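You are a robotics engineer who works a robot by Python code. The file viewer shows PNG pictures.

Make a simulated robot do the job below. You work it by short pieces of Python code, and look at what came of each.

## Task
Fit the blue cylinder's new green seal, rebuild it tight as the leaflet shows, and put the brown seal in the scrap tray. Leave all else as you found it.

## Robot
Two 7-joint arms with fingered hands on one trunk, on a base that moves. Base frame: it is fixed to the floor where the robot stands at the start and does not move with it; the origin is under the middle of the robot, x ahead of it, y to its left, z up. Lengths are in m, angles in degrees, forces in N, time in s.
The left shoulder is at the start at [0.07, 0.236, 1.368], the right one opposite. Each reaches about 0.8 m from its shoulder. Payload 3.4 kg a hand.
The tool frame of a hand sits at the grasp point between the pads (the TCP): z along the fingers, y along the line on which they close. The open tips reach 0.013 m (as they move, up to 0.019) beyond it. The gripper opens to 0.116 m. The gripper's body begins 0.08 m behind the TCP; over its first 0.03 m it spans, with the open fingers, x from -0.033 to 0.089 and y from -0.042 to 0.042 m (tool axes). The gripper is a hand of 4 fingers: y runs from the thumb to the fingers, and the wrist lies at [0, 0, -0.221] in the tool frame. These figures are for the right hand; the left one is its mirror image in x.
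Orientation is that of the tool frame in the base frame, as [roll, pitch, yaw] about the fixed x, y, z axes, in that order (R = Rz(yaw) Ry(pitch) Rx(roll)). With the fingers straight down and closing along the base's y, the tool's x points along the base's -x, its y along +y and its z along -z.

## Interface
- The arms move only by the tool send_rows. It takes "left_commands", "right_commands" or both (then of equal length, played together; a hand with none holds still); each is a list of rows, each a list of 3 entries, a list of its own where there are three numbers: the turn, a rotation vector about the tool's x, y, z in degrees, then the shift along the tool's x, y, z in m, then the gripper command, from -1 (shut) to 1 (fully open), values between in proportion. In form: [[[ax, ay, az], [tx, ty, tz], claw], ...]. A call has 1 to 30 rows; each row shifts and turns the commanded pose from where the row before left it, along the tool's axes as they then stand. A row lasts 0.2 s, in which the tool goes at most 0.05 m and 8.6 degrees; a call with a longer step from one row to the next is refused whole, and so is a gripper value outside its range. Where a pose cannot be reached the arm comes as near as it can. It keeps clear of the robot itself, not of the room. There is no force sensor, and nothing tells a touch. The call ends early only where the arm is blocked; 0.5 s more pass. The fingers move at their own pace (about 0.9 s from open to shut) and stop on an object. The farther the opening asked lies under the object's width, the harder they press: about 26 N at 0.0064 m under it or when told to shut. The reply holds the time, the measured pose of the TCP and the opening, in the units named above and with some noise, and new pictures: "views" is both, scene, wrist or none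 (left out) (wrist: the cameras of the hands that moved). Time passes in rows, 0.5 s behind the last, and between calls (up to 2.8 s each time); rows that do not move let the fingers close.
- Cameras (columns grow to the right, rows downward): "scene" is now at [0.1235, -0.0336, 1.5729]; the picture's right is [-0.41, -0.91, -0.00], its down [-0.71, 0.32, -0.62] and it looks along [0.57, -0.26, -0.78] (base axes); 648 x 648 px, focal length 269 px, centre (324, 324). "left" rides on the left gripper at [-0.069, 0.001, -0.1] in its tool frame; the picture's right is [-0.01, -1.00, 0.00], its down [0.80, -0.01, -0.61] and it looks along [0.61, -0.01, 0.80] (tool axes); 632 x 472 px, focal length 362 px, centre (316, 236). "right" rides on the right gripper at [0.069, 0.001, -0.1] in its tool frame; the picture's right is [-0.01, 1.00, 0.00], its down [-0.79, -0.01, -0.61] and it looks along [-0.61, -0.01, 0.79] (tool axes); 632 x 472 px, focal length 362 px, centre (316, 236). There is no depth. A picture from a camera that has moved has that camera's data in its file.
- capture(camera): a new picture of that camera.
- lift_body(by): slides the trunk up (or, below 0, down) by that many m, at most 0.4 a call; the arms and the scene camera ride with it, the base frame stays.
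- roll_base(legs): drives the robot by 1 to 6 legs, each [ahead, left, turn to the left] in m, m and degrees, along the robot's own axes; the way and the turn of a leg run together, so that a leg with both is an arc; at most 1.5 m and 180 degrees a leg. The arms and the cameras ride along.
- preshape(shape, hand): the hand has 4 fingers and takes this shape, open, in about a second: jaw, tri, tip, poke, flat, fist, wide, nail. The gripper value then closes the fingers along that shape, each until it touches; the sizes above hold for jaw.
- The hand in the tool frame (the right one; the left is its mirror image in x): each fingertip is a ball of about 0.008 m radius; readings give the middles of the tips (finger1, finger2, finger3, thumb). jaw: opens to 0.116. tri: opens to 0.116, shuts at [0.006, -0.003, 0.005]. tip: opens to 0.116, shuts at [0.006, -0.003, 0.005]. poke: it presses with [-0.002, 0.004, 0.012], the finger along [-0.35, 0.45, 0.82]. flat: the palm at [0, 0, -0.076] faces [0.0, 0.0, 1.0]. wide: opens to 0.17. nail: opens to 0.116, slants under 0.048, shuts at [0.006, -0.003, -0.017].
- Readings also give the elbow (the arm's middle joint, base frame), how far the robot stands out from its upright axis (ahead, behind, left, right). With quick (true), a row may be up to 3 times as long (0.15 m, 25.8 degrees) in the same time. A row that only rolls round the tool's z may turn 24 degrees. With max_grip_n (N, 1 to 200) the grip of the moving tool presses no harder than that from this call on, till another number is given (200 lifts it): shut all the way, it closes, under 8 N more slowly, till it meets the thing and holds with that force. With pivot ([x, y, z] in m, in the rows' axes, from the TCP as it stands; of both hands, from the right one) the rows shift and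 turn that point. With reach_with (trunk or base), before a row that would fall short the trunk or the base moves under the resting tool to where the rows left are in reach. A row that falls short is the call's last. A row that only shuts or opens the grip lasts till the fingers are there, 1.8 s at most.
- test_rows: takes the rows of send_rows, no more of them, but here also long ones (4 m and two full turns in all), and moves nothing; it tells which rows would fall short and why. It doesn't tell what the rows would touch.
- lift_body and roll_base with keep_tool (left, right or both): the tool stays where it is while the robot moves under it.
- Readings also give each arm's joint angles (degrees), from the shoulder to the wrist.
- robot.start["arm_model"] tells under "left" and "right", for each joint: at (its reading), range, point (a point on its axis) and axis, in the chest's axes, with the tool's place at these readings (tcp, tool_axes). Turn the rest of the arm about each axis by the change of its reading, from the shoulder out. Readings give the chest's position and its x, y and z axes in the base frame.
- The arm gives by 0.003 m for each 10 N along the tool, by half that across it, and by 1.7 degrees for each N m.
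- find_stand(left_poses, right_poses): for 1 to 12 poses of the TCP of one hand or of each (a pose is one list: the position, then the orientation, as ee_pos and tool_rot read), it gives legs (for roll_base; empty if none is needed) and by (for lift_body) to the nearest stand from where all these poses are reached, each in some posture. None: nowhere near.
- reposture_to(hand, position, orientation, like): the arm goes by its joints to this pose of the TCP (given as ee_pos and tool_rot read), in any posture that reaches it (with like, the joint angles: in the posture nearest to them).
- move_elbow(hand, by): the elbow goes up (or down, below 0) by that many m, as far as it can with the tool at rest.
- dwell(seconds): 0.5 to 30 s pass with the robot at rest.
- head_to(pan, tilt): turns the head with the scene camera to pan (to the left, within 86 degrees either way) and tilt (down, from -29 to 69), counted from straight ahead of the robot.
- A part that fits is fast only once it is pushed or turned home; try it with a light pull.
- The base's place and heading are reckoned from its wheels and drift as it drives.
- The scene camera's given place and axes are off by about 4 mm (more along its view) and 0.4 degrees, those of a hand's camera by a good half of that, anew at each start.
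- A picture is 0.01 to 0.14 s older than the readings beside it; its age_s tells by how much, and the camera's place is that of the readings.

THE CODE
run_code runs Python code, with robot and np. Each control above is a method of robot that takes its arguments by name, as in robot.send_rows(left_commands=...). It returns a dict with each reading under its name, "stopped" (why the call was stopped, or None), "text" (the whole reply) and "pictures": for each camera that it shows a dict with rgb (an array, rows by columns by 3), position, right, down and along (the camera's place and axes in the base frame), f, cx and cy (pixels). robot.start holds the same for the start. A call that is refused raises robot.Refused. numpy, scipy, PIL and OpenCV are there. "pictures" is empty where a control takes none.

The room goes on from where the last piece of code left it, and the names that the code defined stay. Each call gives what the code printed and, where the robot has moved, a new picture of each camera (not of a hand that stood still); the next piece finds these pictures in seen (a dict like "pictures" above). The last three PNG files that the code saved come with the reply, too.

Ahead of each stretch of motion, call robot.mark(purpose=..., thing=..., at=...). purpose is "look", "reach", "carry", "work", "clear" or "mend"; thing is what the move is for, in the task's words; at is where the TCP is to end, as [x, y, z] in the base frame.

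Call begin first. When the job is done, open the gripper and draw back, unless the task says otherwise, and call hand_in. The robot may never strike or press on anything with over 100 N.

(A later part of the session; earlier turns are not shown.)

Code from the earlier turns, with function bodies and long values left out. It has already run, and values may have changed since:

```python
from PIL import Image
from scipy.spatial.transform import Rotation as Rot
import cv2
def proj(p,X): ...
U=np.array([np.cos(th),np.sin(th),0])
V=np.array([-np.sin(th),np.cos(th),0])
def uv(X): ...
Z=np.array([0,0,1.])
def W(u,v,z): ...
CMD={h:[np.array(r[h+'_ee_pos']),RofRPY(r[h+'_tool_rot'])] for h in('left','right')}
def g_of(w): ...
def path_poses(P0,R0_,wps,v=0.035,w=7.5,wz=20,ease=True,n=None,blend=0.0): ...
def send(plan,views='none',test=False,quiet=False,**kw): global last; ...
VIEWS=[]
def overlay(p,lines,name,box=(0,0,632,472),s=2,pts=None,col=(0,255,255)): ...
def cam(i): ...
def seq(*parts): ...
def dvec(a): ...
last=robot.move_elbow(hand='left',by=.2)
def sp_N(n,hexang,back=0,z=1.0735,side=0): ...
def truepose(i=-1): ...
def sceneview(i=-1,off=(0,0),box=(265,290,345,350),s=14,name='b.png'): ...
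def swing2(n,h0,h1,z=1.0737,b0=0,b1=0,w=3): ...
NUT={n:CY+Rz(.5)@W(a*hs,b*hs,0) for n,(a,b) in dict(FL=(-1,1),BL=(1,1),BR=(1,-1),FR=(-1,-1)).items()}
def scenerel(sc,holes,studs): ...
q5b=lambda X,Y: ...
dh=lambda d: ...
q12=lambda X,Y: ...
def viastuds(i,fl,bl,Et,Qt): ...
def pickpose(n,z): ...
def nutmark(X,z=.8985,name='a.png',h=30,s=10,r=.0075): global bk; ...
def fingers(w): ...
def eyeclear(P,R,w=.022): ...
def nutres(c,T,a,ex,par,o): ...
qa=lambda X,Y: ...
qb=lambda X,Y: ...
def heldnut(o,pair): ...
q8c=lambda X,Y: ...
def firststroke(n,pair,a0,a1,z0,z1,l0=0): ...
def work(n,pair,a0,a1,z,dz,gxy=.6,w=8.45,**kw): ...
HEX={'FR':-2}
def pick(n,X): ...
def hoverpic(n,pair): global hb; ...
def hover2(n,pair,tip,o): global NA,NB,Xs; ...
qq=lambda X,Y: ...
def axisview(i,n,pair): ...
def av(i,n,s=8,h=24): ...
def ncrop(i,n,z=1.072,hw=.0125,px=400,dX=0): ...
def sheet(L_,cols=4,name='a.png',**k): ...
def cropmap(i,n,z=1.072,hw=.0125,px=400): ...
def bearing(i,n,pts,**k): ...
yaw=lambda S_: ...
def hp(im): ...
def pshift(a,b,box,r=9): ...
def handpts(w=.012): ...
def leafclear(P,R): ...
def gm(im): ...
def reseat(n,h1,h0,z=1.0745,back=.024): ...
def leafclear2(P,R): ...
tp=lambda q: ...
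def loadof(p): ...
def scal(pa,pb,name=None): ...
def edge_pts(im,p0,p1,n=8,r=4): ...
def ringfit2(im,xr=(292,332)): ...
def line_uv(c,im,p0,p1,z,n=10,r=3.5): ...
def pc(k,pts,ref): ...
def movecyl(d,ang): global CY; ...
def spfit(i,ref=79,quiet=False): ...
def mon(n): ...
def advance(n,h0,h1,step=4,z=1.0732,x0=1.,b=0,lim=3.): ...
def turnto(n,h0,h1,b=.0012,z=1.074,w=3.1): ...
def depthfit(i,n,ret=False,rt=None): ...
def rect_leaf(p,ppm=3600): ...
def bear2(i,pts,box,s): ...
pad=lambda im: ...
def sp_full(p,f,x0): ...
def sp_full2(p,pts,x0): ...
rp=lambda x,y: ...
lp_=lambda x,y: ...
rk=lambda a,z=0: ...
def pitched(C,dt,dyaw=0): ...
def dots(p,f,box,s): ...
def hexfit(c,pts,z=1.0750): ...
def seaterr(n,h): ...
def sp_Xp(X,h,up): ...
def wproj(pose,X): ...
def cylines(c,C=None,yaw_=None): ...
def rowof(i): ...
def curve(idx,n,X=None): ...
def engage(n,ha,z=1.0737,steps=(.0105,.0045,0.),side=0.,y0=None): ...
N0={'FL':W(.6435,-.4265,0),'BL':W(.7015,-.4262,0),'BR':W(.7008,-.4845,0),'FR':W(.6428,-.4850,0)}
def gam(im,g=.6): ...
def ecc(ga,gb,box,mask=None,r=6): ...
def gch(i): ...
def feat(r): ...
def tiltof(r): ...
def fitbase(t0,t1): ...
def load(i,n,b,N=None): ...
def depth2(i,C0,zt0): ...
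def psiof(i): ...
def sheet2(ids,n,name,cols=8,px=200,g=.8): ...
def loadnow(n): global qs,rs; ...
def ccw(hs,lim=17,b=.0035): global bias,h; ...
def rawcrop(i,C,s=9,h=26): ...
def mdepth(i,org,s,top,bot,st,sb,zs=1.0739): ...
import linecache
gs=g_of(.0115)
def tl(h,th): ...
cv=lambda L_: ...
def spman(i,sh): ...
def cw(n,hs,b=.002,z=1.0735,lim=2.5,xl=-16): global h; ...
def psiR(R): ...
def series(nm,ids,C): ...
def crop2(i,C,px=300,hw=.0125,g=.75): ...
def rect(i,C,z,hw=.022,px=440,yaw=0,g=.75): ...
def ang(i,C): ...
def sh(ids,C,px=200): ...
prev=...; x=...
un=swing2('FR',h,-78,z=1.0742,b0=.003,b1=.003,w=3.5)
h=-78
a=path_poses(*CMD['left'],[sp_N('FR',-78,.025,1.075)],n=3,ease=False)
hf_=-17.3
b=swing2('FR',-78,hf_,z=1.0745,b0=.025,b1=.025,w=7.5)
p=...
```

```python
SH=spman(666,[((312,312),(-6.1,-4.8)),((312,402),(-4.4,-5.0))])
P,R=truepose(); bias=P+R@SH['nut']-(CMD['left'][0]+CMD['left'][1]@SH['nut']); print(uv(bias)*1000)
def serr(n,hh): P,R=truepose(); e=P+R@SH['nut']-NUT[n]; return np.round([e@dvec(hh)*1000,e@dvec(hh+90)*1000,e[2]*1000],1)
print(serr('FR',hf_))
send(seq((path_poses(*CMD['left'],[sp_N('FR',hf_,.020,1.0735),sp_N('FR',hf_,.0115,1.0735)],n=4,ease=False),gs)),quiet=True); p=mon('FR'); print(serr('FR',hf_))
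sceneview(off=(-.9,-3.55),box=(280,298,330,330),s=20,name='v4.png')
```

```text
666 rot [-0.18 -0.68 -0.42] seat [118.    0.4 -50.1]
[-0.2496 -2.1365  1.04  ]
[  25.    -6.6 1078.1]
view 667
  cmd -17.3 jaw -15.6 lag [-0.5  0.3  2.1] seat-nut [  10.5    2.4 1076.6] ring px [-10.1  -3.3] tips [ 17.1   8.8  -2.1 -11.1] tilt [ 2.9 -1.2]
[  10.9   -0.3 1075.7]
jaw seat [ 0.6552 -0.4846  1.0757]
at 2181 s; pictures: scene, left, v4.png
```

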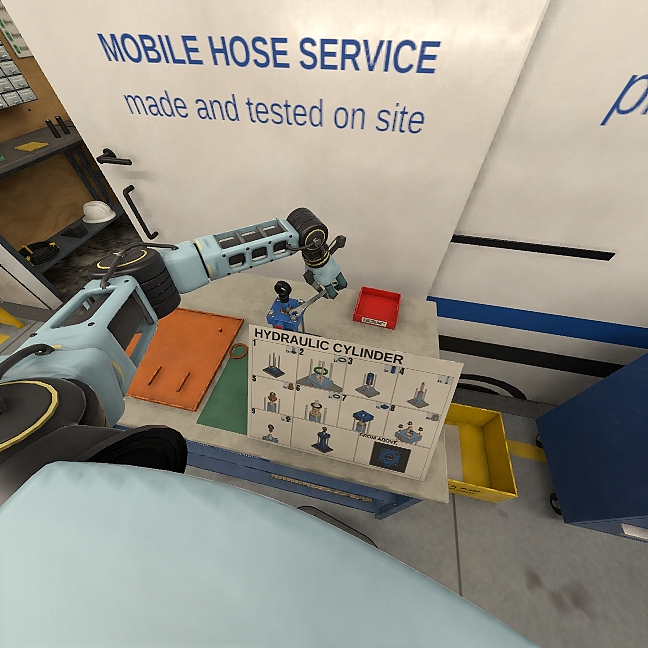

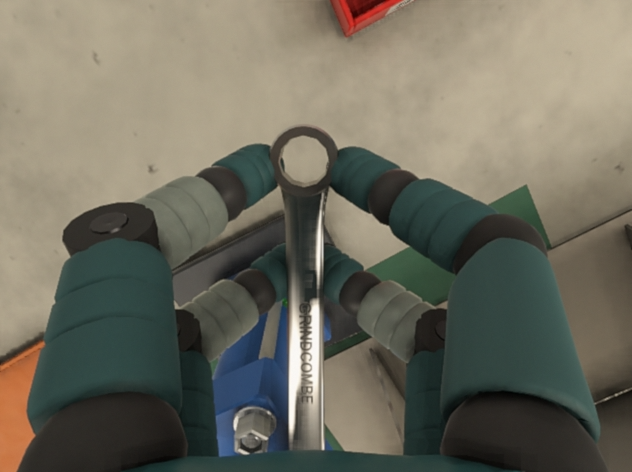

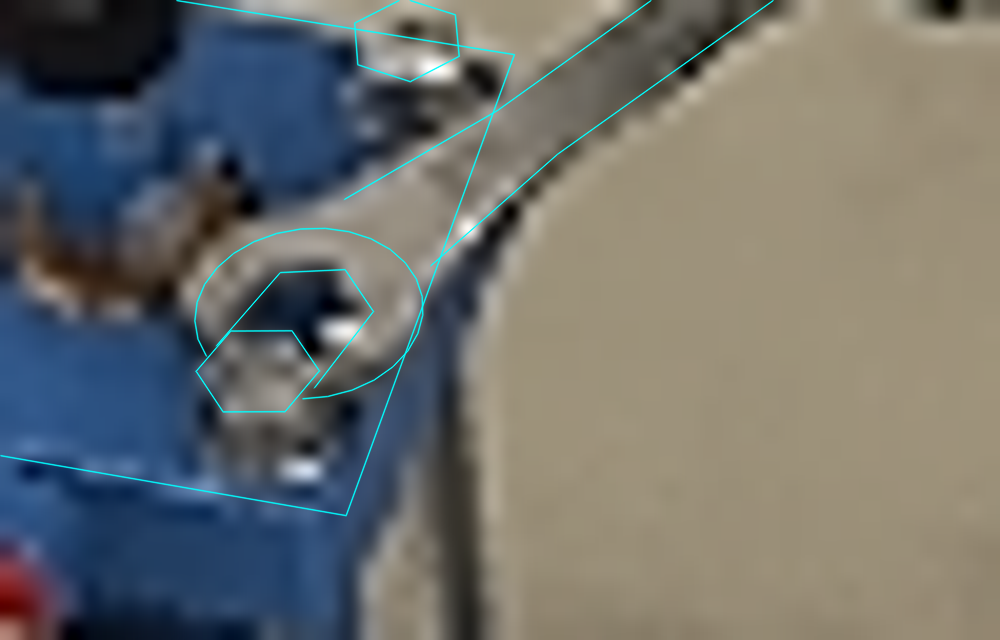

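```python
bias=bias+Z*.002
send(seq((path_poses(*CMD['left'],[sp_N('FR',hf_,.0055,1.0733)],n=2,ease=False),gs)),quiet=True); p=mon('FR'); e=serr('FR',hf_); print(e); h=hf_
if e[0]<8 and p['S']['px'][1]>-5.5:
    send(seq((path_poses(*CMD['left'],[sp_N('FR',hf_,.0018,1.0733)],n=2,ease=False),gs)),quiet=True); p=mon('FR'); e=serr('FR',hf_); print(e)
    if e[0]<3.8 and p['S']['px'][1]>-6.5:
        prev=0
        for h2 in(-22,-25,-27.5,-30):
            p=turnto('FR',h,h2,b=.0024,z=1.0733,w=4); h=h2; x=loadnow('FR')
            if last['stopped'] or x[1]>3.8 or x[3]<-26 or p['S']['px'][1]<-7: print('STOP'); break
sceneview(off=(-.9,-3.55),box=(280,298,330,330),s=20,name='v5.png')
```

```text
view 668
  cmd -17.3 jaw -16.4 lag [-1.6 -0.3 -1.1] seat-nut [   3.8    0.5 1072.6] ring px [-9.3 -3.8] tips [ 17.1   8.9  -4.4 -12.1] tilt [ 3.  -1.1]
[   3.7   -0.7 1072.3]
view 669
  cmd -17.3 jaw -16.2 lag [ 0.5  0.7 -0.2] seat-nut [   2.3    0.3 1072.3] ring px [-10.2  -4. ] tips [ 17.1   8.9  -3.2 -10.2] tilt [ 3.3 -1.4]
[   2.3    0.  1073.2]
view 670
  cmd -22.0 jaw -19.2 lag [-1.1  4.  -1.9] seat-nut [   1.1    1.4 1072.7] ring px [-14.3  -2.8] tips [ 18.7   8.9  -3.1 -10.4] tilt [3.8 0. ]
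   load (-19.2, 1.5, -0.25, -14.3)
view 671
  cmd -25.0 jaw -20.6 lag [-2.3  6.4 -1.2] seat-nut [   1.     0.3 1072.1] ring px [-20.   -5.2] tips [21.   8.9 -4.3 -9.5] tilt [4.8 0.1]
   load (-20.6, 2.3, 0.33, -20.0)
view 672
  cmd -27.5 jaw -22.8 lag [-2.5  6.5 -1.4] seat-nut [   1.     0.6 1071.8] ring px [-22.8  -6.4] tips [22.8 10.4 -3.  -7.8] tilt [4.9 0.3]
   load (-22.8, 2.52, 0.16, -22.8)
view 673
  cmd -30.0 jaw -24.2 lag [-2.9  8.6 -0.7] seat-nut [   1.1    0.4 1071.8] ring px [-25.   -6.9] tips [22.8 10.4 -3.3 -7.8] tilt [5.6 0.7]
   load (-24.2, 3.34, 0.24, -25.0)
jaw seat [ 0.6496 -0.4756  1.0723]
at 2187 s; pictures: scene, left, v5.png
```

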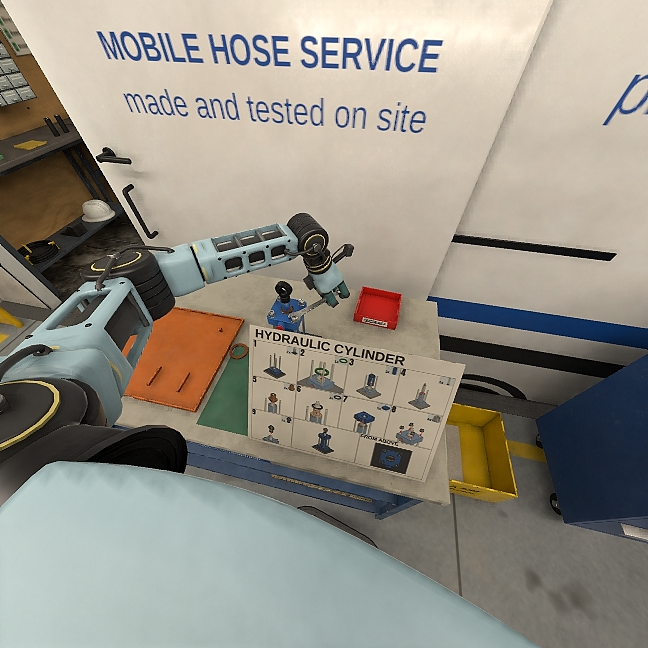

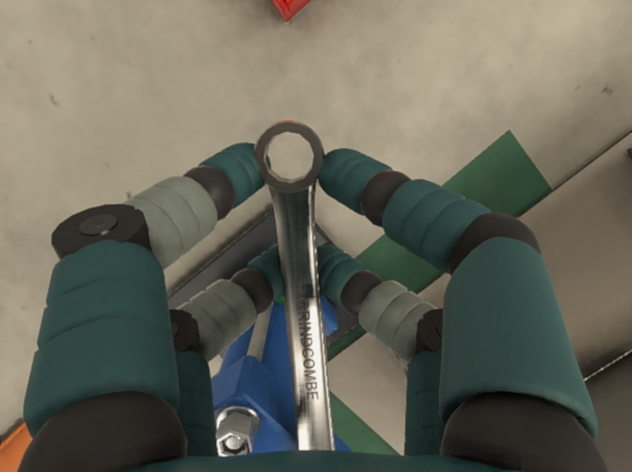

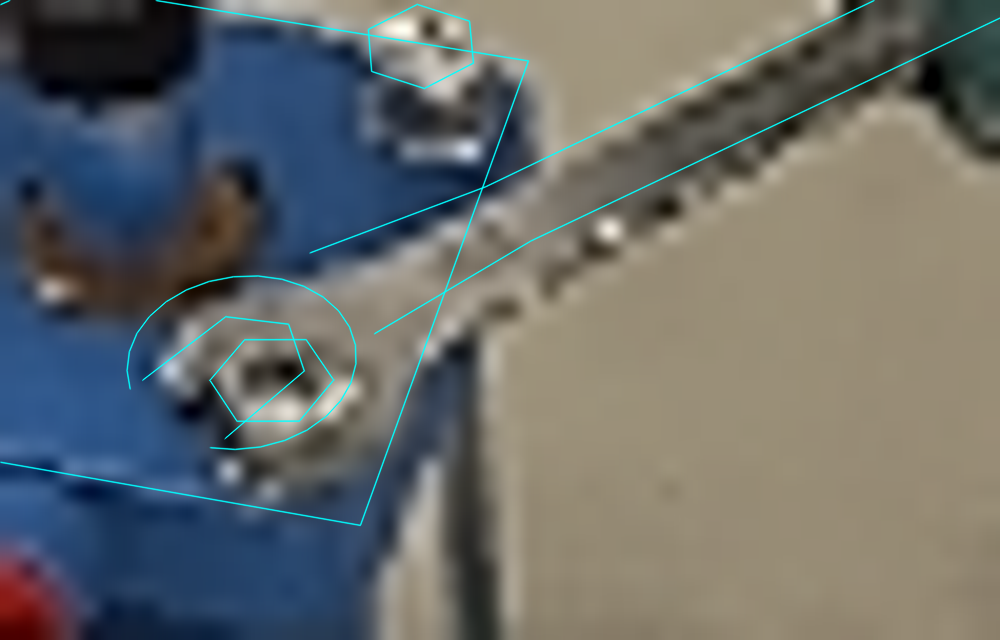

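```python
def spd(n,hh,b,z,dl):
    P,R=sp_N(n,hh,b,z); rg=P+R@SH['rc']; Q=Rot.from_euler('z',dl,degrees=True).as_matrix(); return (rg+Q@(P-rg),Q@R)
st=dict(h=h,b=.0024,dl=0)
def step(n,h2,b,dl,z=1.0738):
    global h
    ps=[spd(n,st['h']+(h2-st['h'])*x,st['b']+(b-st['b'])*x,z,st['dl']+(dl-st['dl'])*x) for x in(.5,1)]
    send(seq((ps,gs)),quiet=True); st.update(h=h2,b=b,dl=dl); h=h2; p=mon(n); x=loadnow(n); return p,x
p,x=step('FR',-30,.0048,3.5)
if p['S']['px'][1]>-7 and x[1]<3.9:
    for h2,dl in((-32,4.5),(-34,5),(-36.5,5)):
        p,x=step('FR',h2,.0048,dl)
        if last['stopped'] or x[1]>4.1 or x[3]<-27 or p['S']['px'][1]<-7: print('STOP'); break
sceneview(off=(-.9,-3.55),box=(280,298,330,330),s=20,name='v6.png')
```

```text
view 674
  cmd -26.5 jaw -24.3 lag [-3.5  8.8 -2.8] seat-nut [   1.4    0.3 1071. ] ring px [-22.3  -4.8] tips [22.8 10.4 -3.3 -9. ] tilt [5.3 1.1]
   load (-24.3, 3.37, -0.28, -22.3)
view 675
  cmd -27.5 jaw -26.3 lag [-4.1  9.  -2. ] seat-nut [   0.7    1.1 1073.5] ring px [-21.8  -5.3] tips [21.4 10.4 -1.3 -9. ] tilt [5.9 0.9]
   load (-26.3, 3.72, 0.14, -21.8)
view 676
  cmd -29.0 jaw -28.8 lag [-3.4  7.  -0.5] seat-nut [   3.1  -19.2 1072.1] ring px [-24.9  -5.1] tips [22.7 12.6 -0.8 -7.7] tilt [5.8 0.9]
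   load (-28.8, 3.66, -0.08, -24.9)
view 677
  cmd -31.5 jaw -30.4 lag [-3.3  9.4  0.2] seat-nut [   1.1    0.8 1075.3] ring px [-24.2  -4.2] tips [22.7 12.6 -2.3 -7.7] tilt [5.8 1.2]
   load (-30.4, 3.83, -0.44, -24.2)
jaw seat [ 0.6422 -0.4853  1.0732]
at 2191 s; pictures: scene, left, v6.png
```

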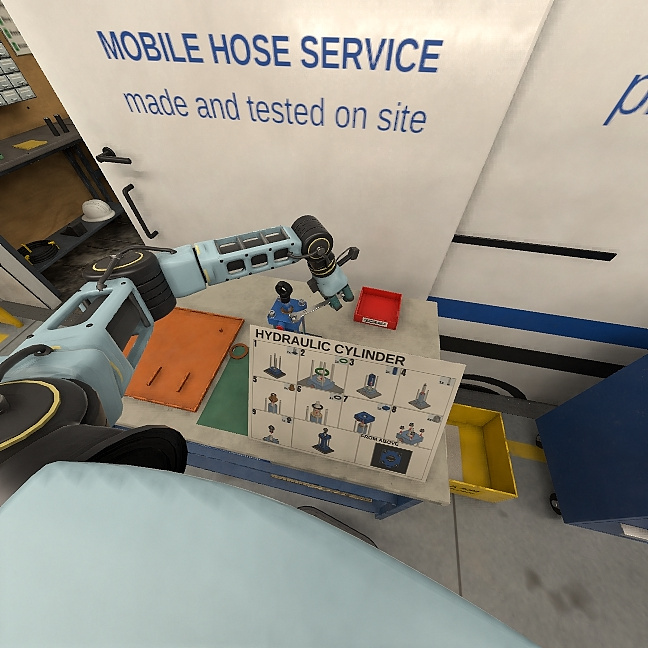

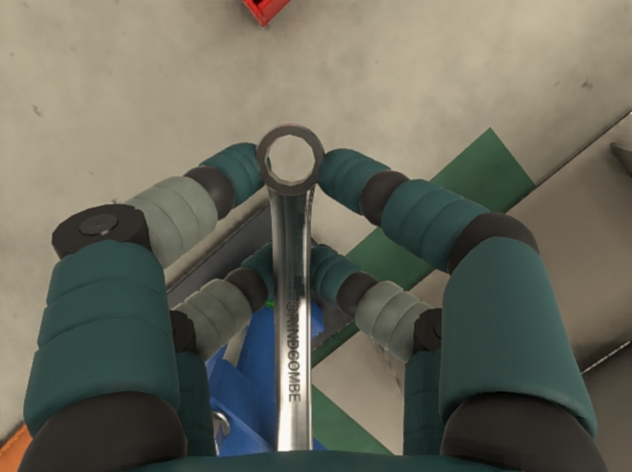

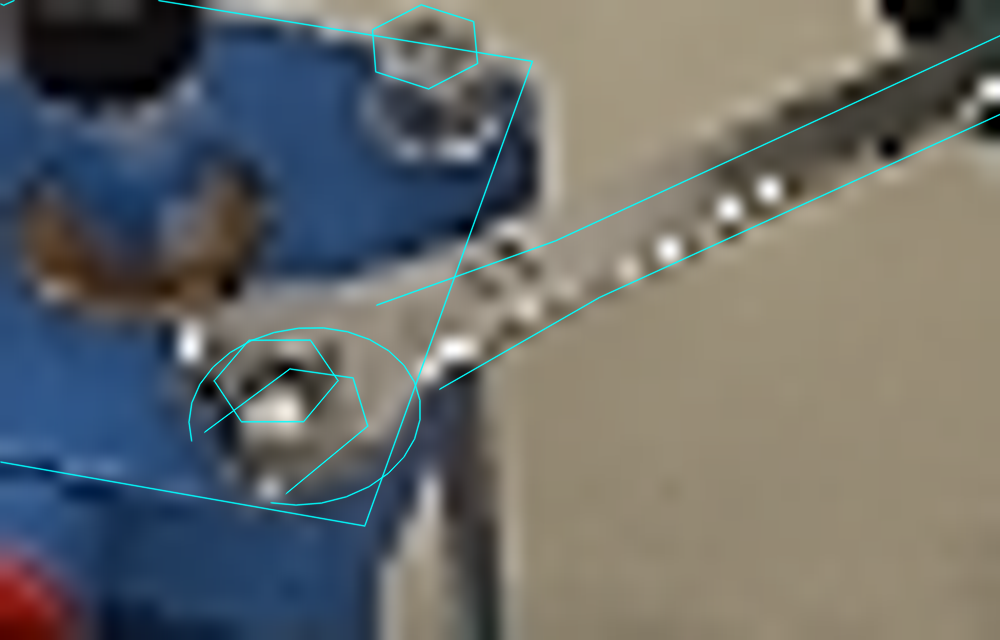

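```python
def cylmove(i,ref):
    a,b=VIEWS[ref]['scene'],VIEWS[i]['scene']; ga,gb=[x['rgb'].astype(np.float32).mean(2) for x in(a,b)]
    out=[]
    for nm,box in(('FL',(268,303,284,322)),('port',(272,318,292,328)),('leaf',(252,326,320,345)),('tray',(356,305,398,328))):
        try: out.append((nm,ecc(ga,gb,box,r=4)[0]))
        except Exception: out.append((nm,None))
    print('   ',out)
cylmove(677,669)
prev=3.83
for h2 in(-39.5,-42.5,-45.5,-48.5):
    p,x=step('FR',h2,.0048,5); cylmove(len(VIEWS)-1,669)
    if last['stopped'] or x[1]>4.5 or x[1]-prev>.45 or x[3]<-29 or p['S']['px'][1]<-7: print('STOP'); break
    prev=x[1]
```

```text
    [('FL', [1.29, 0.27]), ('port', [0.66, 0.14]), ('leaf', [1.31, 0.61]), ('tray', [0.48, 0.26])]
view 678
  cmd -34.5 jaw -33.6 lag [-2.6  8.9 -0. ] seat-nut [   2.8  -11.2 1069.1] ring px [-24.3  -4.1] tips [22.7 13.1 -2.3 -7.7] tilt [6.2 0.9]
   load (-33.6, 4.01, -0.19, -24.3)
    [('FL', [0.69, 0.3]), ('port', [0.37, 0.15]), ('leaf', [1.12, 0.74]), ('tray', [0.37, 0.29])]
view 679
  cmd -37.5 jaw -36.5 lag [-2.8  9.2 -0.5] seat-nut [   1.5    1.3 1074.7] ring px [-25.  -4.] tips [22.7 13.1 -2.3 -7.7] tilt [6.2 0.9]
   load (-36.5, 4.0, -0.39, -25.0)
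    [('FL', [0.79, 0.14]), ('port', [0.4, 0.18]), ('leaf', [1.12, 0.72]), ('tray', [0.39, 0.28])]
view 680
  cmd -40.5 jaw -39.7 lag [-2.8  8.5 -0.7] seat-nut [   1.5   -0.  1074.1] ring px [-25.3  -4.1] tips [22.7 13.1 -2.3 -7.7] tilt [6.4 0.8]
   load (-39.7, 4.14, -0.43, -25.3)
    [('FL', [0.8, 0.35]), ('port', [0.18, -0.01]), ('leaf', [1.02, 0.77]), ('tray', [0.42, 0.25])]
view 681
  cmd -43.5 jaw -41.4 lag [-3.7  6.7 -0.6] seat-nut [   1.7    3.7 1073.9] ring px [-44.   -8.9] tips [ 28.2  17.4 -13.2 -13.9] tilt [5.8 0.4]
   load (-41.4, 3.43, -0.41, -44.0)
    [('FL', [0.68, 0.07]), ('port', [0.17, -0.07]), ('leaf', [0.84, 0.59]), ('tray', [0.3, 0.2])]
STOP
at 2195 s; pictures: scene, left
```

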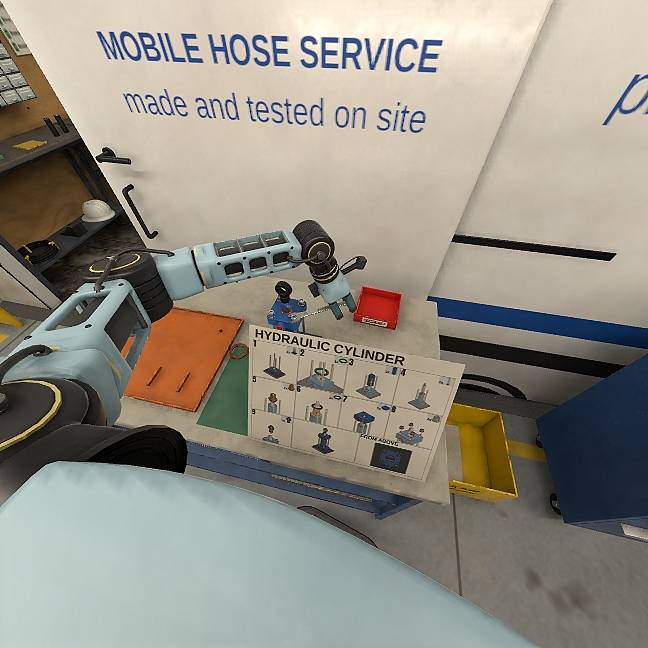

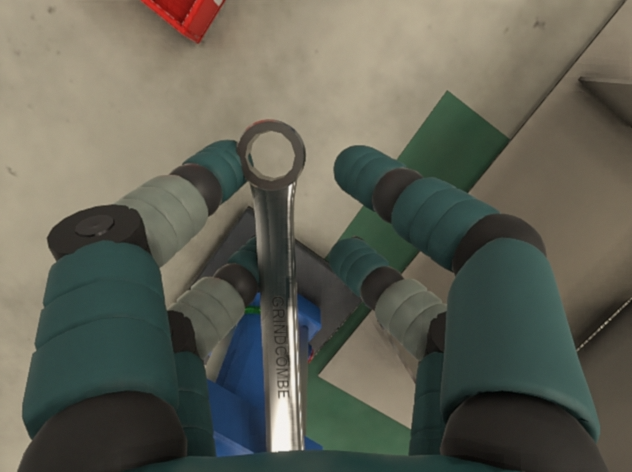

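```python
ps=[spd('FR',hh,.0052,1.0738,5) for hh in(-48.2,-47.7,-47.2,-46.8,-46.5)]
send(seq((ps,gs)),quiet=True,max_grip_n=85); st.update(h=-46.5,b=.0052,dl=5); h=-46.5; p=mon('FR'); x=loadnow('FR'); print(last['left_grip_width'])
```

```text
view 682
  cmd -41.5 jaw -43.7 lag [-2.3  8.5 -1.8] seat-nut [   1.6   -7.7 1073.3] ring px [3.4 0.2] tips [ 13.9  13.3 -13.2 -16.1] tilt [5.6 0. ]
   load (-43.7, 3.07, -0.24, 3.4)
0.0107
at 2197 s; pictures: scene, left
```

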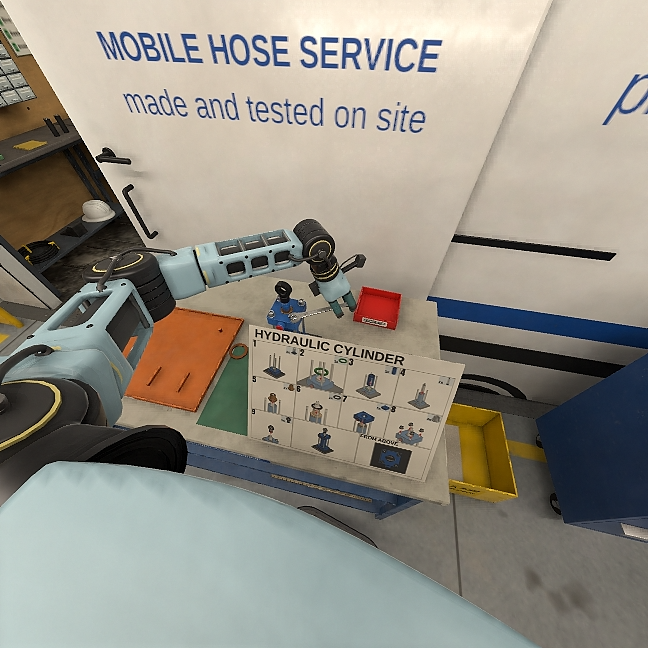

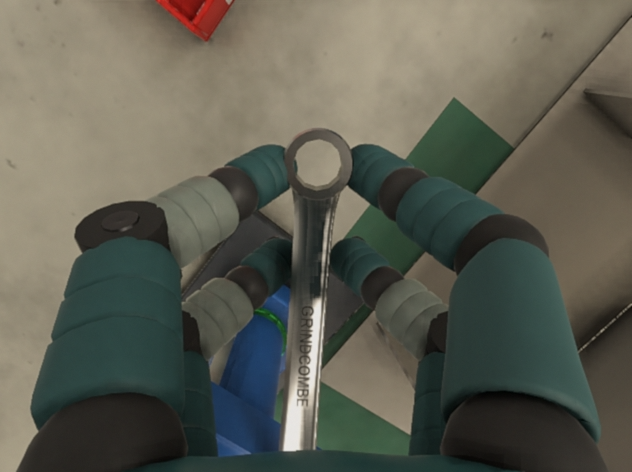

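```python
cylmove(682,669); scal(VIEWS[669],VIEWS[682])
N_=dict(NUT); NUT.update(N0); NUT['BL']=W(.7003,-.4265,0)
for n,ids in(('BL',range(389,405)),('BR',range(358,376))):
    for i in ids:
        try: depthfit(i,n,rt=3.1)
        except Exception as e: print(i,e)
NUT.update(N_)
```

```text
[('FL', [0.64, 0.18]), ('port', [-0.06, -0.22]), ('leaf', [0.67, 0.56]), ('tray', [0.21, 0.21])]
static [[0.6, 0.55], [0.77, 0.66], [0.58, 0.18], [0.49, 0.23]]
eye [-0.1  -0.15] head [0.34 1.47] gland [0.35 0.09] 
389 BL ang 53 centre [ 0.701  -0.4312] bearing 45.1 r 6.42 depth 5.07 tip r 3.1 side -0.05 score 0.34
390 BL ang 53 centre [ 0.6968 -0.4248] bearing 39.5 r 6.38 depth 4.31 tip r 3.1 side 0.11 score 0.94
391 BL ang 52 centre [ 0.7017 -0.4289] bearing 38.0 r 7.13 depth 5.8 tip r 3.1 side 1.8 score 0.31
392 BL ang 53 centre [ 0.6963 -0.4252] bearing 40.7 r 6.38 depth 3.93 tip r 3.1 side -0.01 score 0.92
393 BL ang 52 centre [ 0.7008 -0.4292] bearing 37.7 r 6.54 depth 4.58 tip r 3.1 side -1.16 score 0.31
394 BL ang 53 centre [ 0.6978 -0.4256] bearing 41.6 r 6.29 depth 3.44 tip r 3.1 side 0.07 score 0.9
395 BL ang 52 centre [ 0.6999 -0.4287] bearing 42.0 r 6.13 depth 5.43 tip r 3.1 side -0.01 score 0.39
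396 BL ang 53 centre [ 0.6983 -0.4257] bearing 47.6 r 6.37 depth 2.85 tip r 3.1 side -0.1 score 0.9
397 BL ang 52 centre [ 0.7    -0.4271] bearing 39.5 r 6.33 depth 4.03 tip r 3.1 side 0.05 score 0.36
398 BL ang 53 centre [ 0.6983 -0.4258] bearing 46.8 r 6.3 depth 2.41 tip r 3.1 side 0.09 score 0.89
399 BL ang 52 centre [ 0.7006 -0.4277] bearing 45.5 r 7.02 depth 1.92 tip r 3.1 side 0.15 score 0.36
400 BL ang 53 centre [ 0.6988 -0.4251] bearing 56.8 r 6.36 depth 1.99 tip r 3.1 side 0.08 score 0.9
401 BL ang 52 centre [ 0.701  -0.4262] bearing 59.6 r 6.87 depth 0.52 tip r 3.1 side -0.9 score 0.36
402 BL ang 53 centre [ 0.6986 -0.4254] bearing 54.4 r 6.3 depth 1.79 tip r 3.1 side 0.23 score 0.91
403 BL ang 51 centre [ 0.7002 -0.4262] bearing 1.2 r 5.93 depth 0.69 tip r 3.1 side 0.38 score 0.45
404 BL ang 53 centre [ 0.6989 -0.4254] bearing 40.6 r 6.24 depth 1.76 tip r 3.1 side -0.01 score 0.86
358 BR ang 52 centre [ 0.696  -0.4857] bearing 16.7 r 6.2 depth 5.08 tip r 3.1 side -0.47 score 0.59
359 BR ang 53 centre [ 0.7009 -0.4809] bearing 32.0 r 6.7 depth 5.79 tip r 3.1 side -1.18 score 0.24
360 BR ang 52 centre [ 0.6973 -0.4864] bearing 20.1 r 6.23 depth 4.61 tip r 3.1 side -0.19 score 0.56
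361 BR ang 53 centre [ 0.7027 -0.4806] bearing 40.4 r 7.03 depth 5.28 tip r 3.1 side 1.16 score 0.34
362 BR ang 52 centre [ 0.6966 -0.4861] bearing 36.6 r 6.39 depth 4.47 tip r 3.1 side -0.11 score 0.53
363 BR ang 53 centre [ 0.7008 -0.4812] bearing 42.1 r 6.54 depth 3.29 tip r 3.1 side -0.54 score 0.26
364 BR ang 52 centre [ 0.6975 -0.4855] bearing 24.4 r 6.45 depth 3.99 tip r 3.1 side 0.13 score 0.51
365 BR ang 53 centre [ 0.7009 -0.4828] bearing 2.8 r 5.92 depth 2.6 tip r 3.1 side -0.33 score 0.27
366 BR ang 52 centre [ 0.6976 -0.4857] bearing 20.5 r 6.41 depth 3.58 tip r 3.1 side -0.08 score 0.55
367 BR ang 53 centre [ 0.7006 -0.4813] bearing 18.8 r 6.95 depth 2.45 tip r 3.1 side -0.58 score 0.31
368 BR ang 52 centre [ 0.6997 -0.4848] bearing 20.2 r 6.33 depth 3.15 tip r 3.1 side -0.07 score 0.53
369 BR ang 53 centre [ 0.7015 -0.4843] bearing 18.1 r 6.47 depth 1.41 tip r 3.1 side 0.61 score 0.34
370 BR ang 52 centre [ 0.6987 -0.4851] bearing 22.9 r 6.35 depth 2.66 tip r 3.1 side -0.01 score 0.53
371 BR ang 53 centre [ 0.7013 -0.4839] bearing 46.3 r 5.65 depth 1.35 tip r 3.1 side -0.23 score 0.52
372 BR ang 52 centre [ 0.6994 -0.4844] bearing 57.6 r 6.31 depth 2.43 tip r 3.1 side -0.01 score 0.52
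373 BR ang 53 centre [ 0.7014 -0.4827] bearing 24.6 r 6.34 depth 2.23 tip r 3.1 side 0.45 score 0.29
374 BR ang 52 centre [ 0.6992 -0.4847] bearing 21.8 r 6.25 depth 2.2 tip r 3.1 side -0.15 score 0.52
375 BR ang 53 centre [ 0.7003 -0.4858] bearing 23.3 r 6.15 depth 0.89 tip r 3.1 side -0.87 score 0.23
at 2197 s; pictures: none, as the robot has not moved
```

```python
mdepth(296,(288,141),9,(228,78),(245,465),(238,140),(238,298))
mdepth(297,(281,142),9,(727-468,98),(742-468,485),(742-468,160),(742-468,318))
mdepth(602,(288,140),9,(248,588-504),(243,975-504),(243,655-504),(243,815-504))
LL=[(k,NUT['FR']) for k in(602,604,605,606,618,620)]
CR=[rawcrop(i,C,s=11) for i,C in LL]; print([c_[1] for c_ in CR],CR[0][0].shape)
Image.fromarray(np.vstack([np.hstack([c_[0] for c_ in CR[k:k+3]]) for k in(0,3)])).save('w1.png')
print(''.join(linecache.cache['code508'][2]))
```

```text
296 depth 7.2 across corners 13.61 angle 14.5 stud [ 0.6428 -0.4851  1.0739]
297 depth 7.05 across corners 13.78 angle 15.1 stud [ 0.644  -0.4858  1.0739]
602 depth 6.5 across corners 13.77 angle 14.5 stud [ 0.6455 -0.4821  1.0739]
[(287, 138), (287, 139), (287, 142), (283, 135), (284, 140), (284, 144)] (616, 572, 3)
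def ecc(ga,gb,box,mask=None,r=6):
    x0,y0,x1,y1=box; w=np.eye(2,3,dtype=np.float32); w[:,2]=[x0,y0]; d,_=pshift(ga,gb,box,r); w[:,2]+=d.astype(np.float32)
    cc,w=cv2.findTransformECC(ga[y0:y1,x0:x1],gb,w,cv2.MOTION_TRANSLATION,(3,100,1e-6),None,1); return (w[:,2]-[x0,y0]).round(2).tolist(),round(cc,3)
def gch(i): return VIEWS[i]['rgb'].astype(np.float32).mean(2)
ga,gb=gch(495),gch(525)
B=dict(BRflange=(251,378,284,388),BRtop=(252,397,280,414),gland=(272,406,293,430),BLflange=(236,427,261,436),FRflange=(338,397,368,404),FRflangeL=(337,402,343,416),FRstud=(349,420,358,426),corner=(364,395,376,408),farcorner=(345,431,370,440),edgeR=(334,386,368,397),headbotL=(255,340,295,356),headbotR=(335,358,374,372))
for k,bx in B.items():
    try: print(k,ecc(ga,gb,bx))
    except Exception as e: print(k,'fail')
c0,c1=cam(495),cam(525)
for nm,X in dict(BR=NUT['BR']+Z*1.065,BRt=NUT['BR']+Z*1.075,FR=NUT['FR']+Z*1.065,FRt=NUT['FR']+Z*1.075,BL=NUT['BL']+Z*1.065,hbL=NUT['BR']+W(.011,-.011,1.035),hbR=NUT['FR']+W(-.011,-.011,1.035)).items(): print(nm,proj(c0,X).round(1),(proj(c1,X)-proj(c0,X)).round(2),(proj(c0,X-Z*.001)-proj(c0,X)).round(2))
at 2197 s; pictures: w1.png
```

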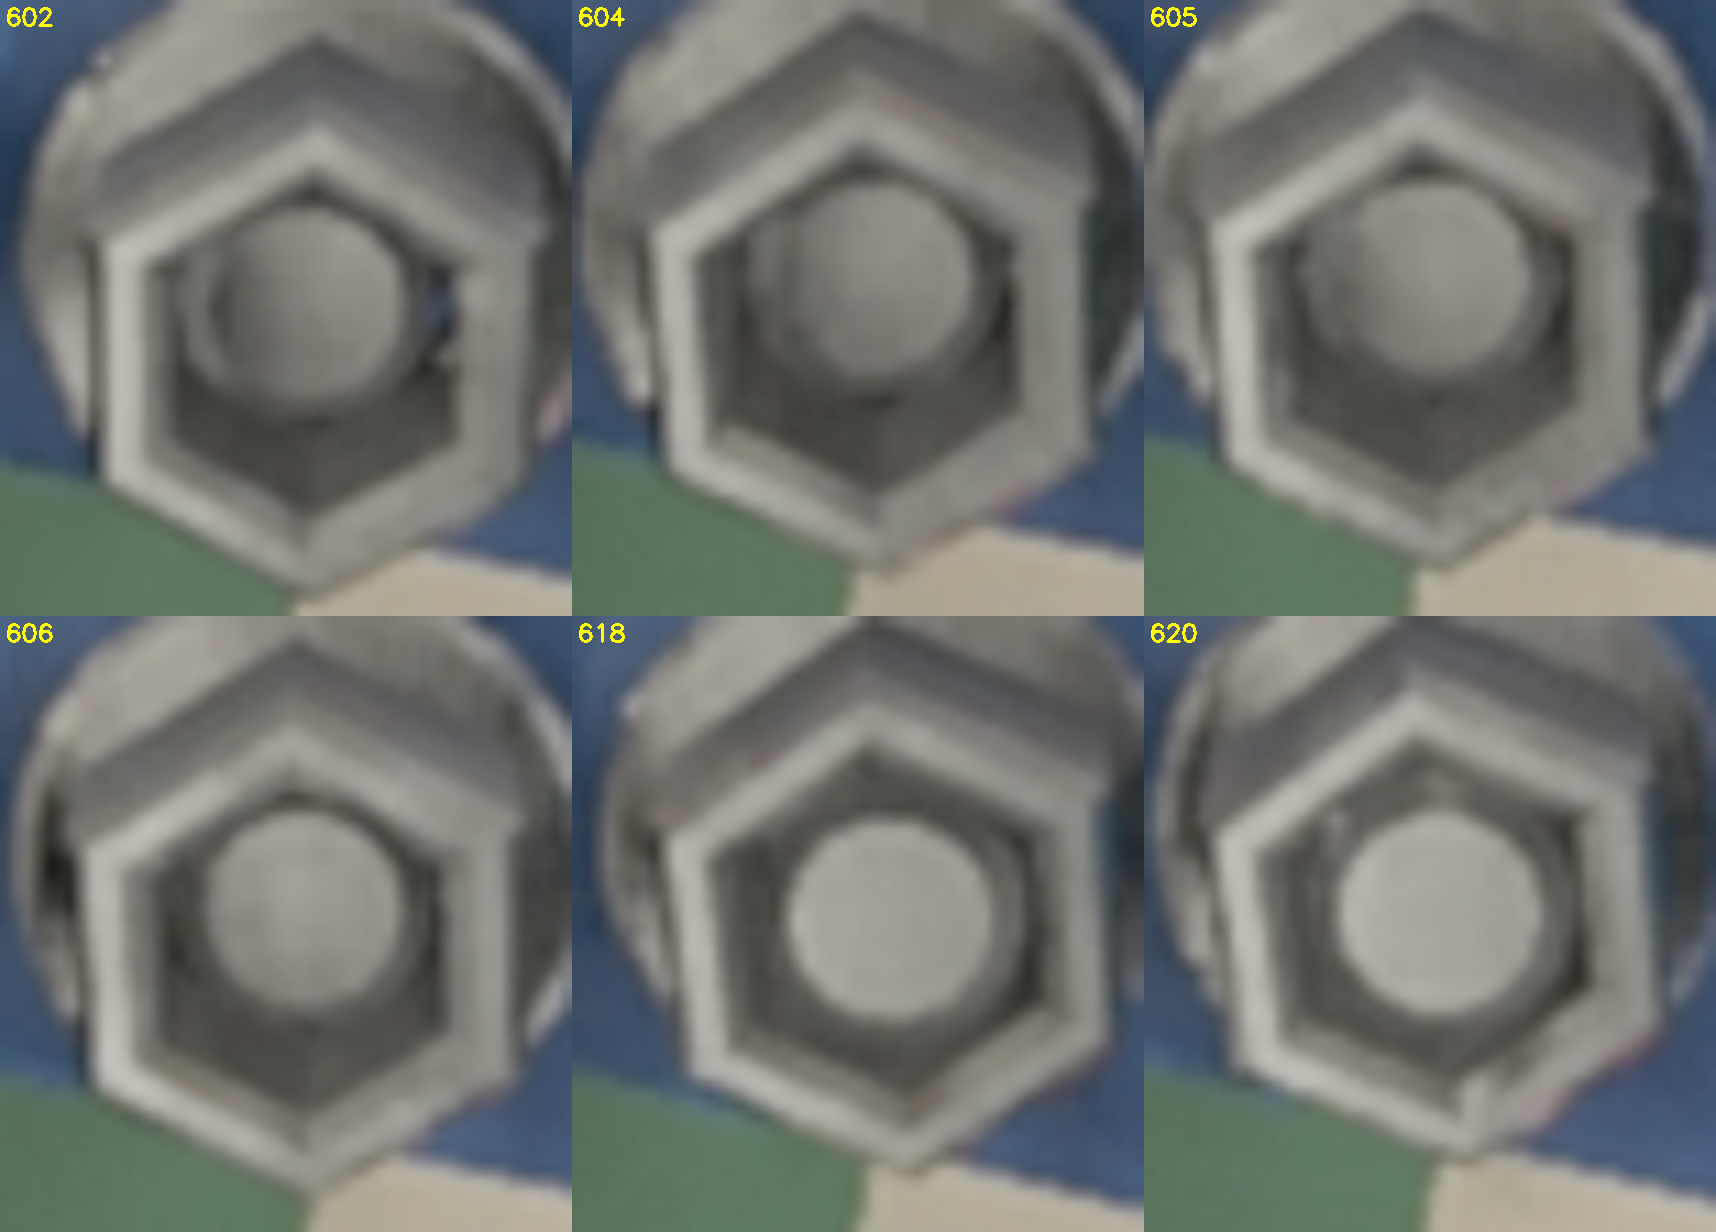

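```python
def topv(i,z,C=W(.70,-.50,0),hw=.09,px=540):
    VIEWS[i].setdefault('load',20); c=cam(i); t=(np.arange(px)+.5)/px*2*hw-hw; a,b=np.meshgrid(-t,-t); X=C+Z*z+b.reshape(-1,1)*U+a.reshape(-1,1)*V; q=(proj(c,X)-.5).astype(np.float32).reshape(px,px,2)
    im=np.ascontiguousarray(gam(cv2.remap(VIEWS[i]['rgb'],q[...,0],q[...,1],cv2.INTER_CUBIC),.7)); cv2.putText(im,str(i),(5,22),cv2.FONT_HERSHEY_SIMPLEX,.7,(255,255,0),2)
    for k in range(0,px,60): cv2.line(im,(k,0),(k,px),(0,255,255),1); cv2.line(im,(0,k),(px,k),(0,255,255),1)
    return im
Image.fromarray(np.vstack([np.hstack([topv(i,.892,W(.72,-.56,0)) for i in ids]) for ids in((630,650,652),(680,681,682))])).save('w2.png')
```

```text
at 2197 s; pictures: w2.png
```

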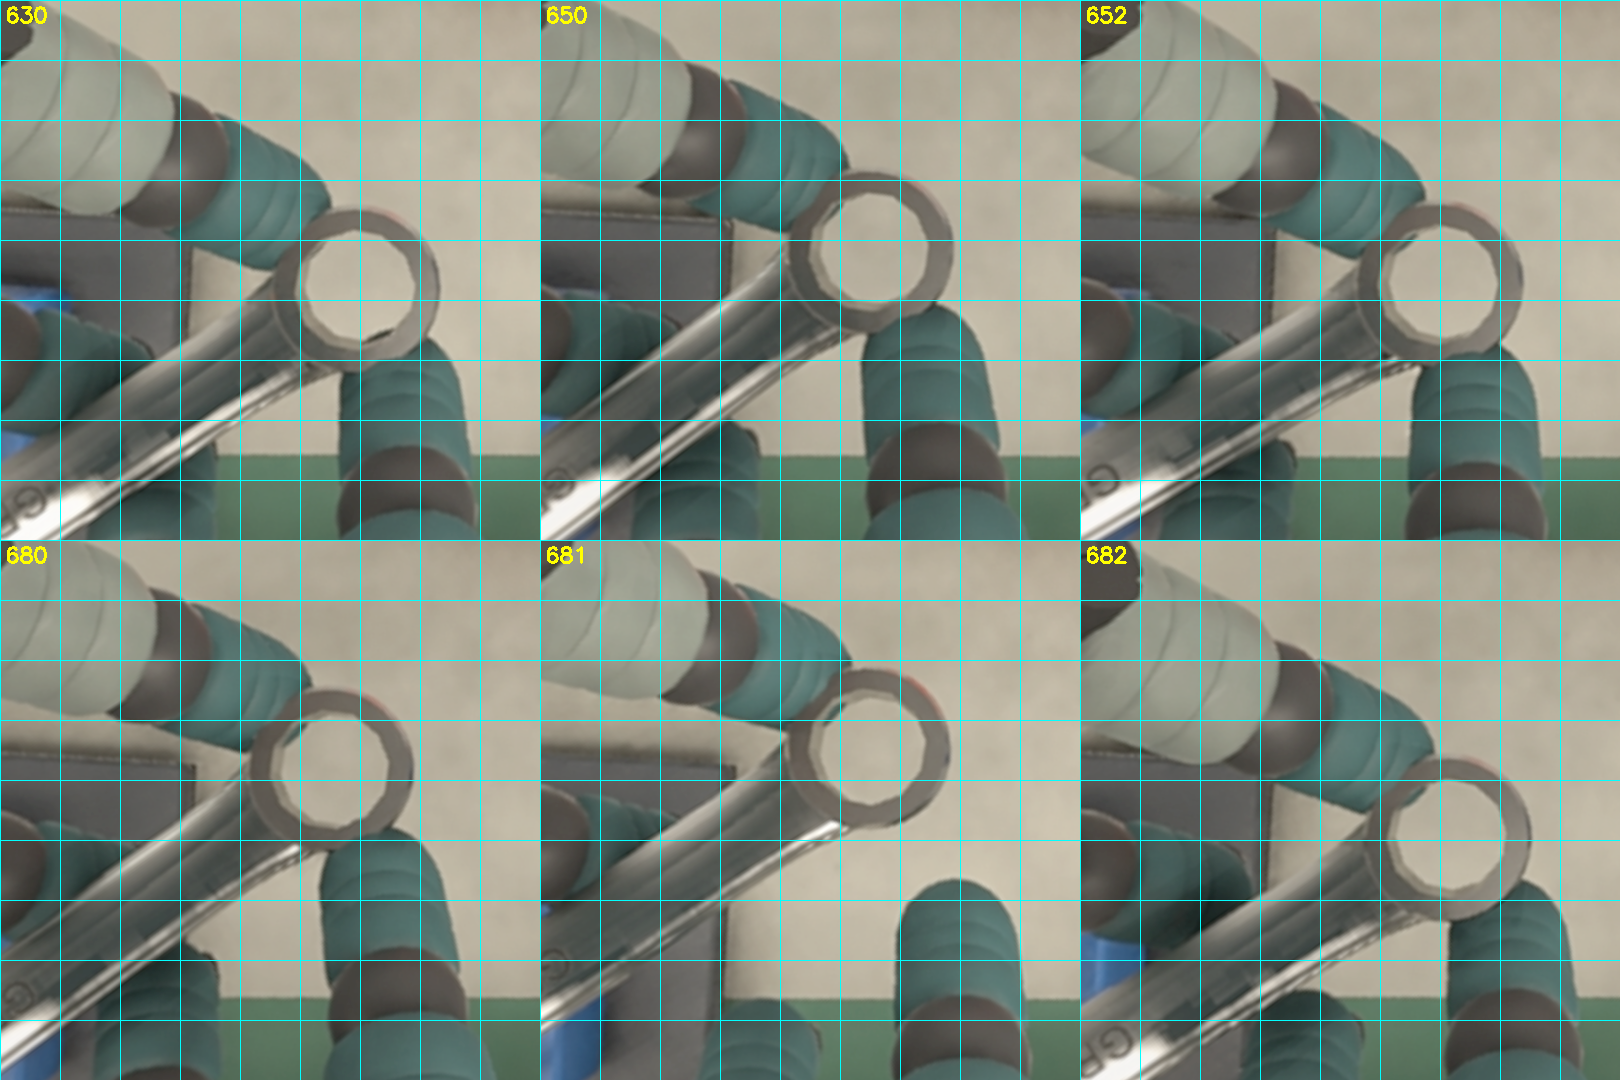

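```python
robot.mark(purpose='mend',thing='front-right flange nut, which again binds past its seat: back it off',at=[float(x) for x in sp_N('FR',-17)[0]])
gs2=g_of(.008)
ps=[spd('FR',hh,.005,1.0738,dl) for hh,dl in((-46,4.5),(-45.3,4),(-44.6,3.5),(-44,3))]
send(seq((ps,gs2)),quiet=True,max_grip_n=85); st.update(h=-44,b=.005,dl=3); h=-44; p=mon('FR'); x=loadnow('FR'); print(last['left_grip_width'],last['left_fingertips'])
```

```text
view 683
  cmd -41.0 jaw -42.9 lag [-0.9  2.2 -0.6] seat-nut [   2.5   -5.1 1074.5] ring px [-3.5  1.4] tips [ 16.    8.3  -3.9 -13.1] tilt [ 3.3 -0.6]
   load (-42.9, 0.71, -0.46, -3.5)
0.0106 [[-0.0193, 0.016, 0.0047], [0.0197, 0.0083, 0.002], [0.0192, -0.0039, 0.0012], [-0.0188, -0.0131, 0.0035]]
at 2198 s; pictures: scene
```

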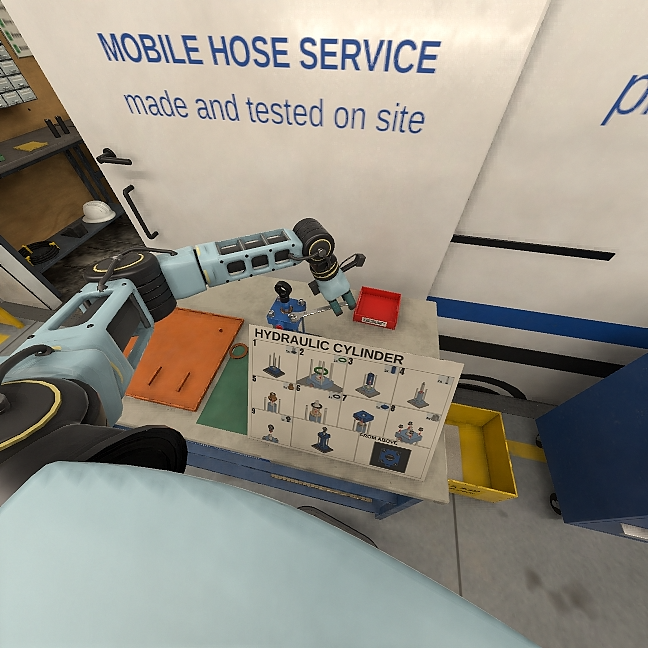

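```python
Image.fromarray(np.hstack([overlay(VIEWS[k],[],None,(230,110,400,460),2) for k in(79,509,666,683)])).save('w3.png'); _=spfit(683); print(VIEWS[683]['S']['px'])
```

```text
683 [] ring [-3.49  1.4   0.45] rot [-0.  0. -0.] seat [118.7   0.2 -52.6]
[-3.4913  1.4002  0.4472]
at 2198 s; pictures: w3.png
```

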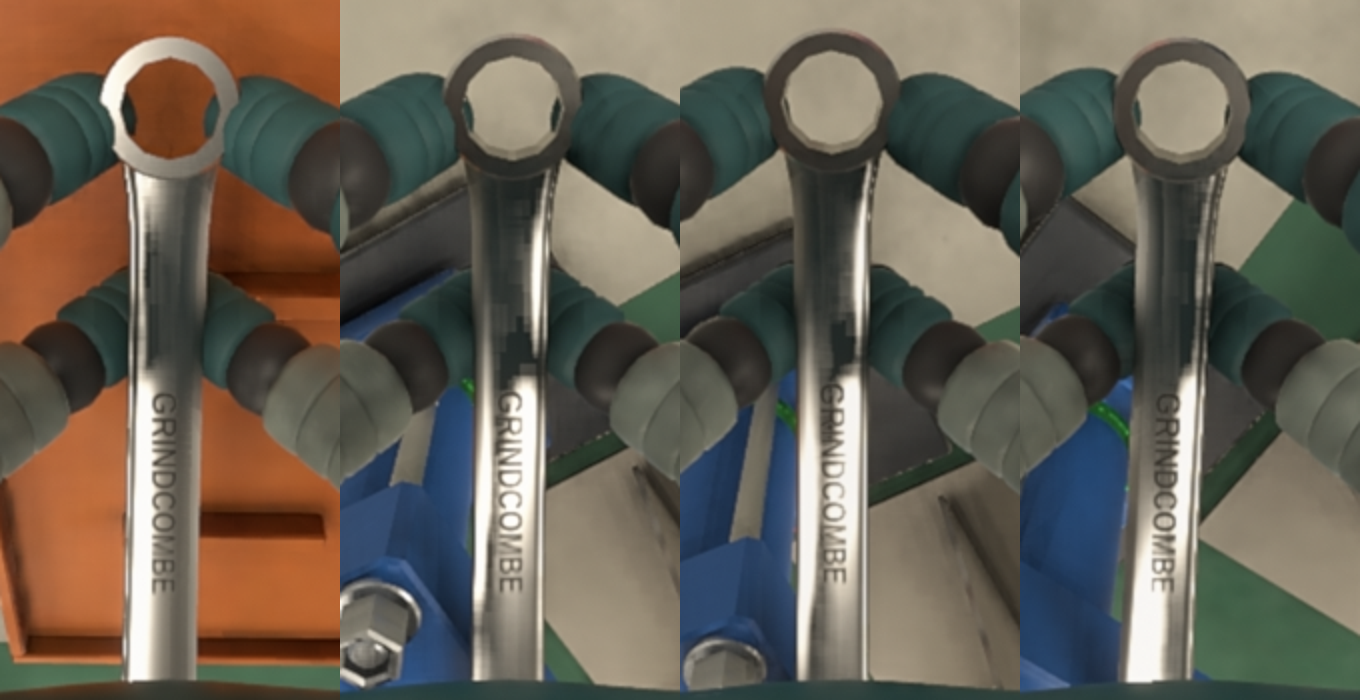

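```python
gs=gs2
for h2,b_,dl in((-37,.004,0),(-32,.004,-2),(-27,.004,-3),(-20,.004,-3),(-11.5,.004,-3)):
    n_=max(2,int(np.ceil(abs(h2-st['h'])/3.2)))
    ps=[spd('FR',st['h']+(h2-st['h'])*x,st['b']+(b_-st['b'])*x,1.0738,st['dl']+(dl-st['dl'])*x) for x in np.arange(1,n_+1)/n_]
    send(seq((ps,gs)),quiet=True); st.update(h=h2,b=b_,dl=dl); h=h2; p=mon('FR'); x=loadnow('FR')
    if last['stopped'] or abs(x[1])>3.6 or x[3]>24 or p['S']['px'][1]<-6.5: print('STOP'); break
```

```text
view 684
  cmd -37.0 jaw -36.6 lag [-0.3  1.6 -1.1] seat-nut [   2.5    0.  1071.8] ring px [ 0.6 -0.1] tips [ 14.6   5.3  -5.8 -14.5] tilt [ 2.8 -1.4]
   load (-36.6, -0.1, 0.1, 0.6)
view 685
  cmd -34.0 jaw -34.6 lag [-1.  -4.  -0.1] seat-nut [   1.7   -0.2 1072.6] ring px [ 9.4 -0.3] tips [ 12.8   5.3  -6.4 -16.3] tilt [ 0.9 -2.4]
   load (-34.6, -2.29, 0.04, 9.4)
view 686
  cmd -30.0 jaw -30.4 lag [-0.1 -5.   0.7] seat-nut [   2.2    0.8 1072.8] ring px [12.9  0.3] tips [ 10.9   4.5  -7.  -17.9] tilt [ 0.5 -2.9]
   load (-30.4, -2.92, 0.08, 12.9)
view 687
  cmd -23.0 jaw -23.9 lag [ 0.4 -6.2  0.5] seat-nut [   2.4    0.2 1073. ] ring px [13.3  1. ] tips [ 10.9   4.5  -7.  -17.9] tilt [ 0.7 -3. ]
   load (-23.9, -2.85, -0.04, 13.3)
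view 688
  cmd -14.5 jaw -15.1 lag [-0.  -5.6  0.5] seat-nut [   2.3   -0.4 1072.9] ring px [13.2 -0. ] tips [ 10.9   4.5  -7.  -17.9] tilt [ 2.  -3.8]
   load (-15.1, -2.59, 1.03, 13.2)
at 2204 s; pictures: scene, right, left
```

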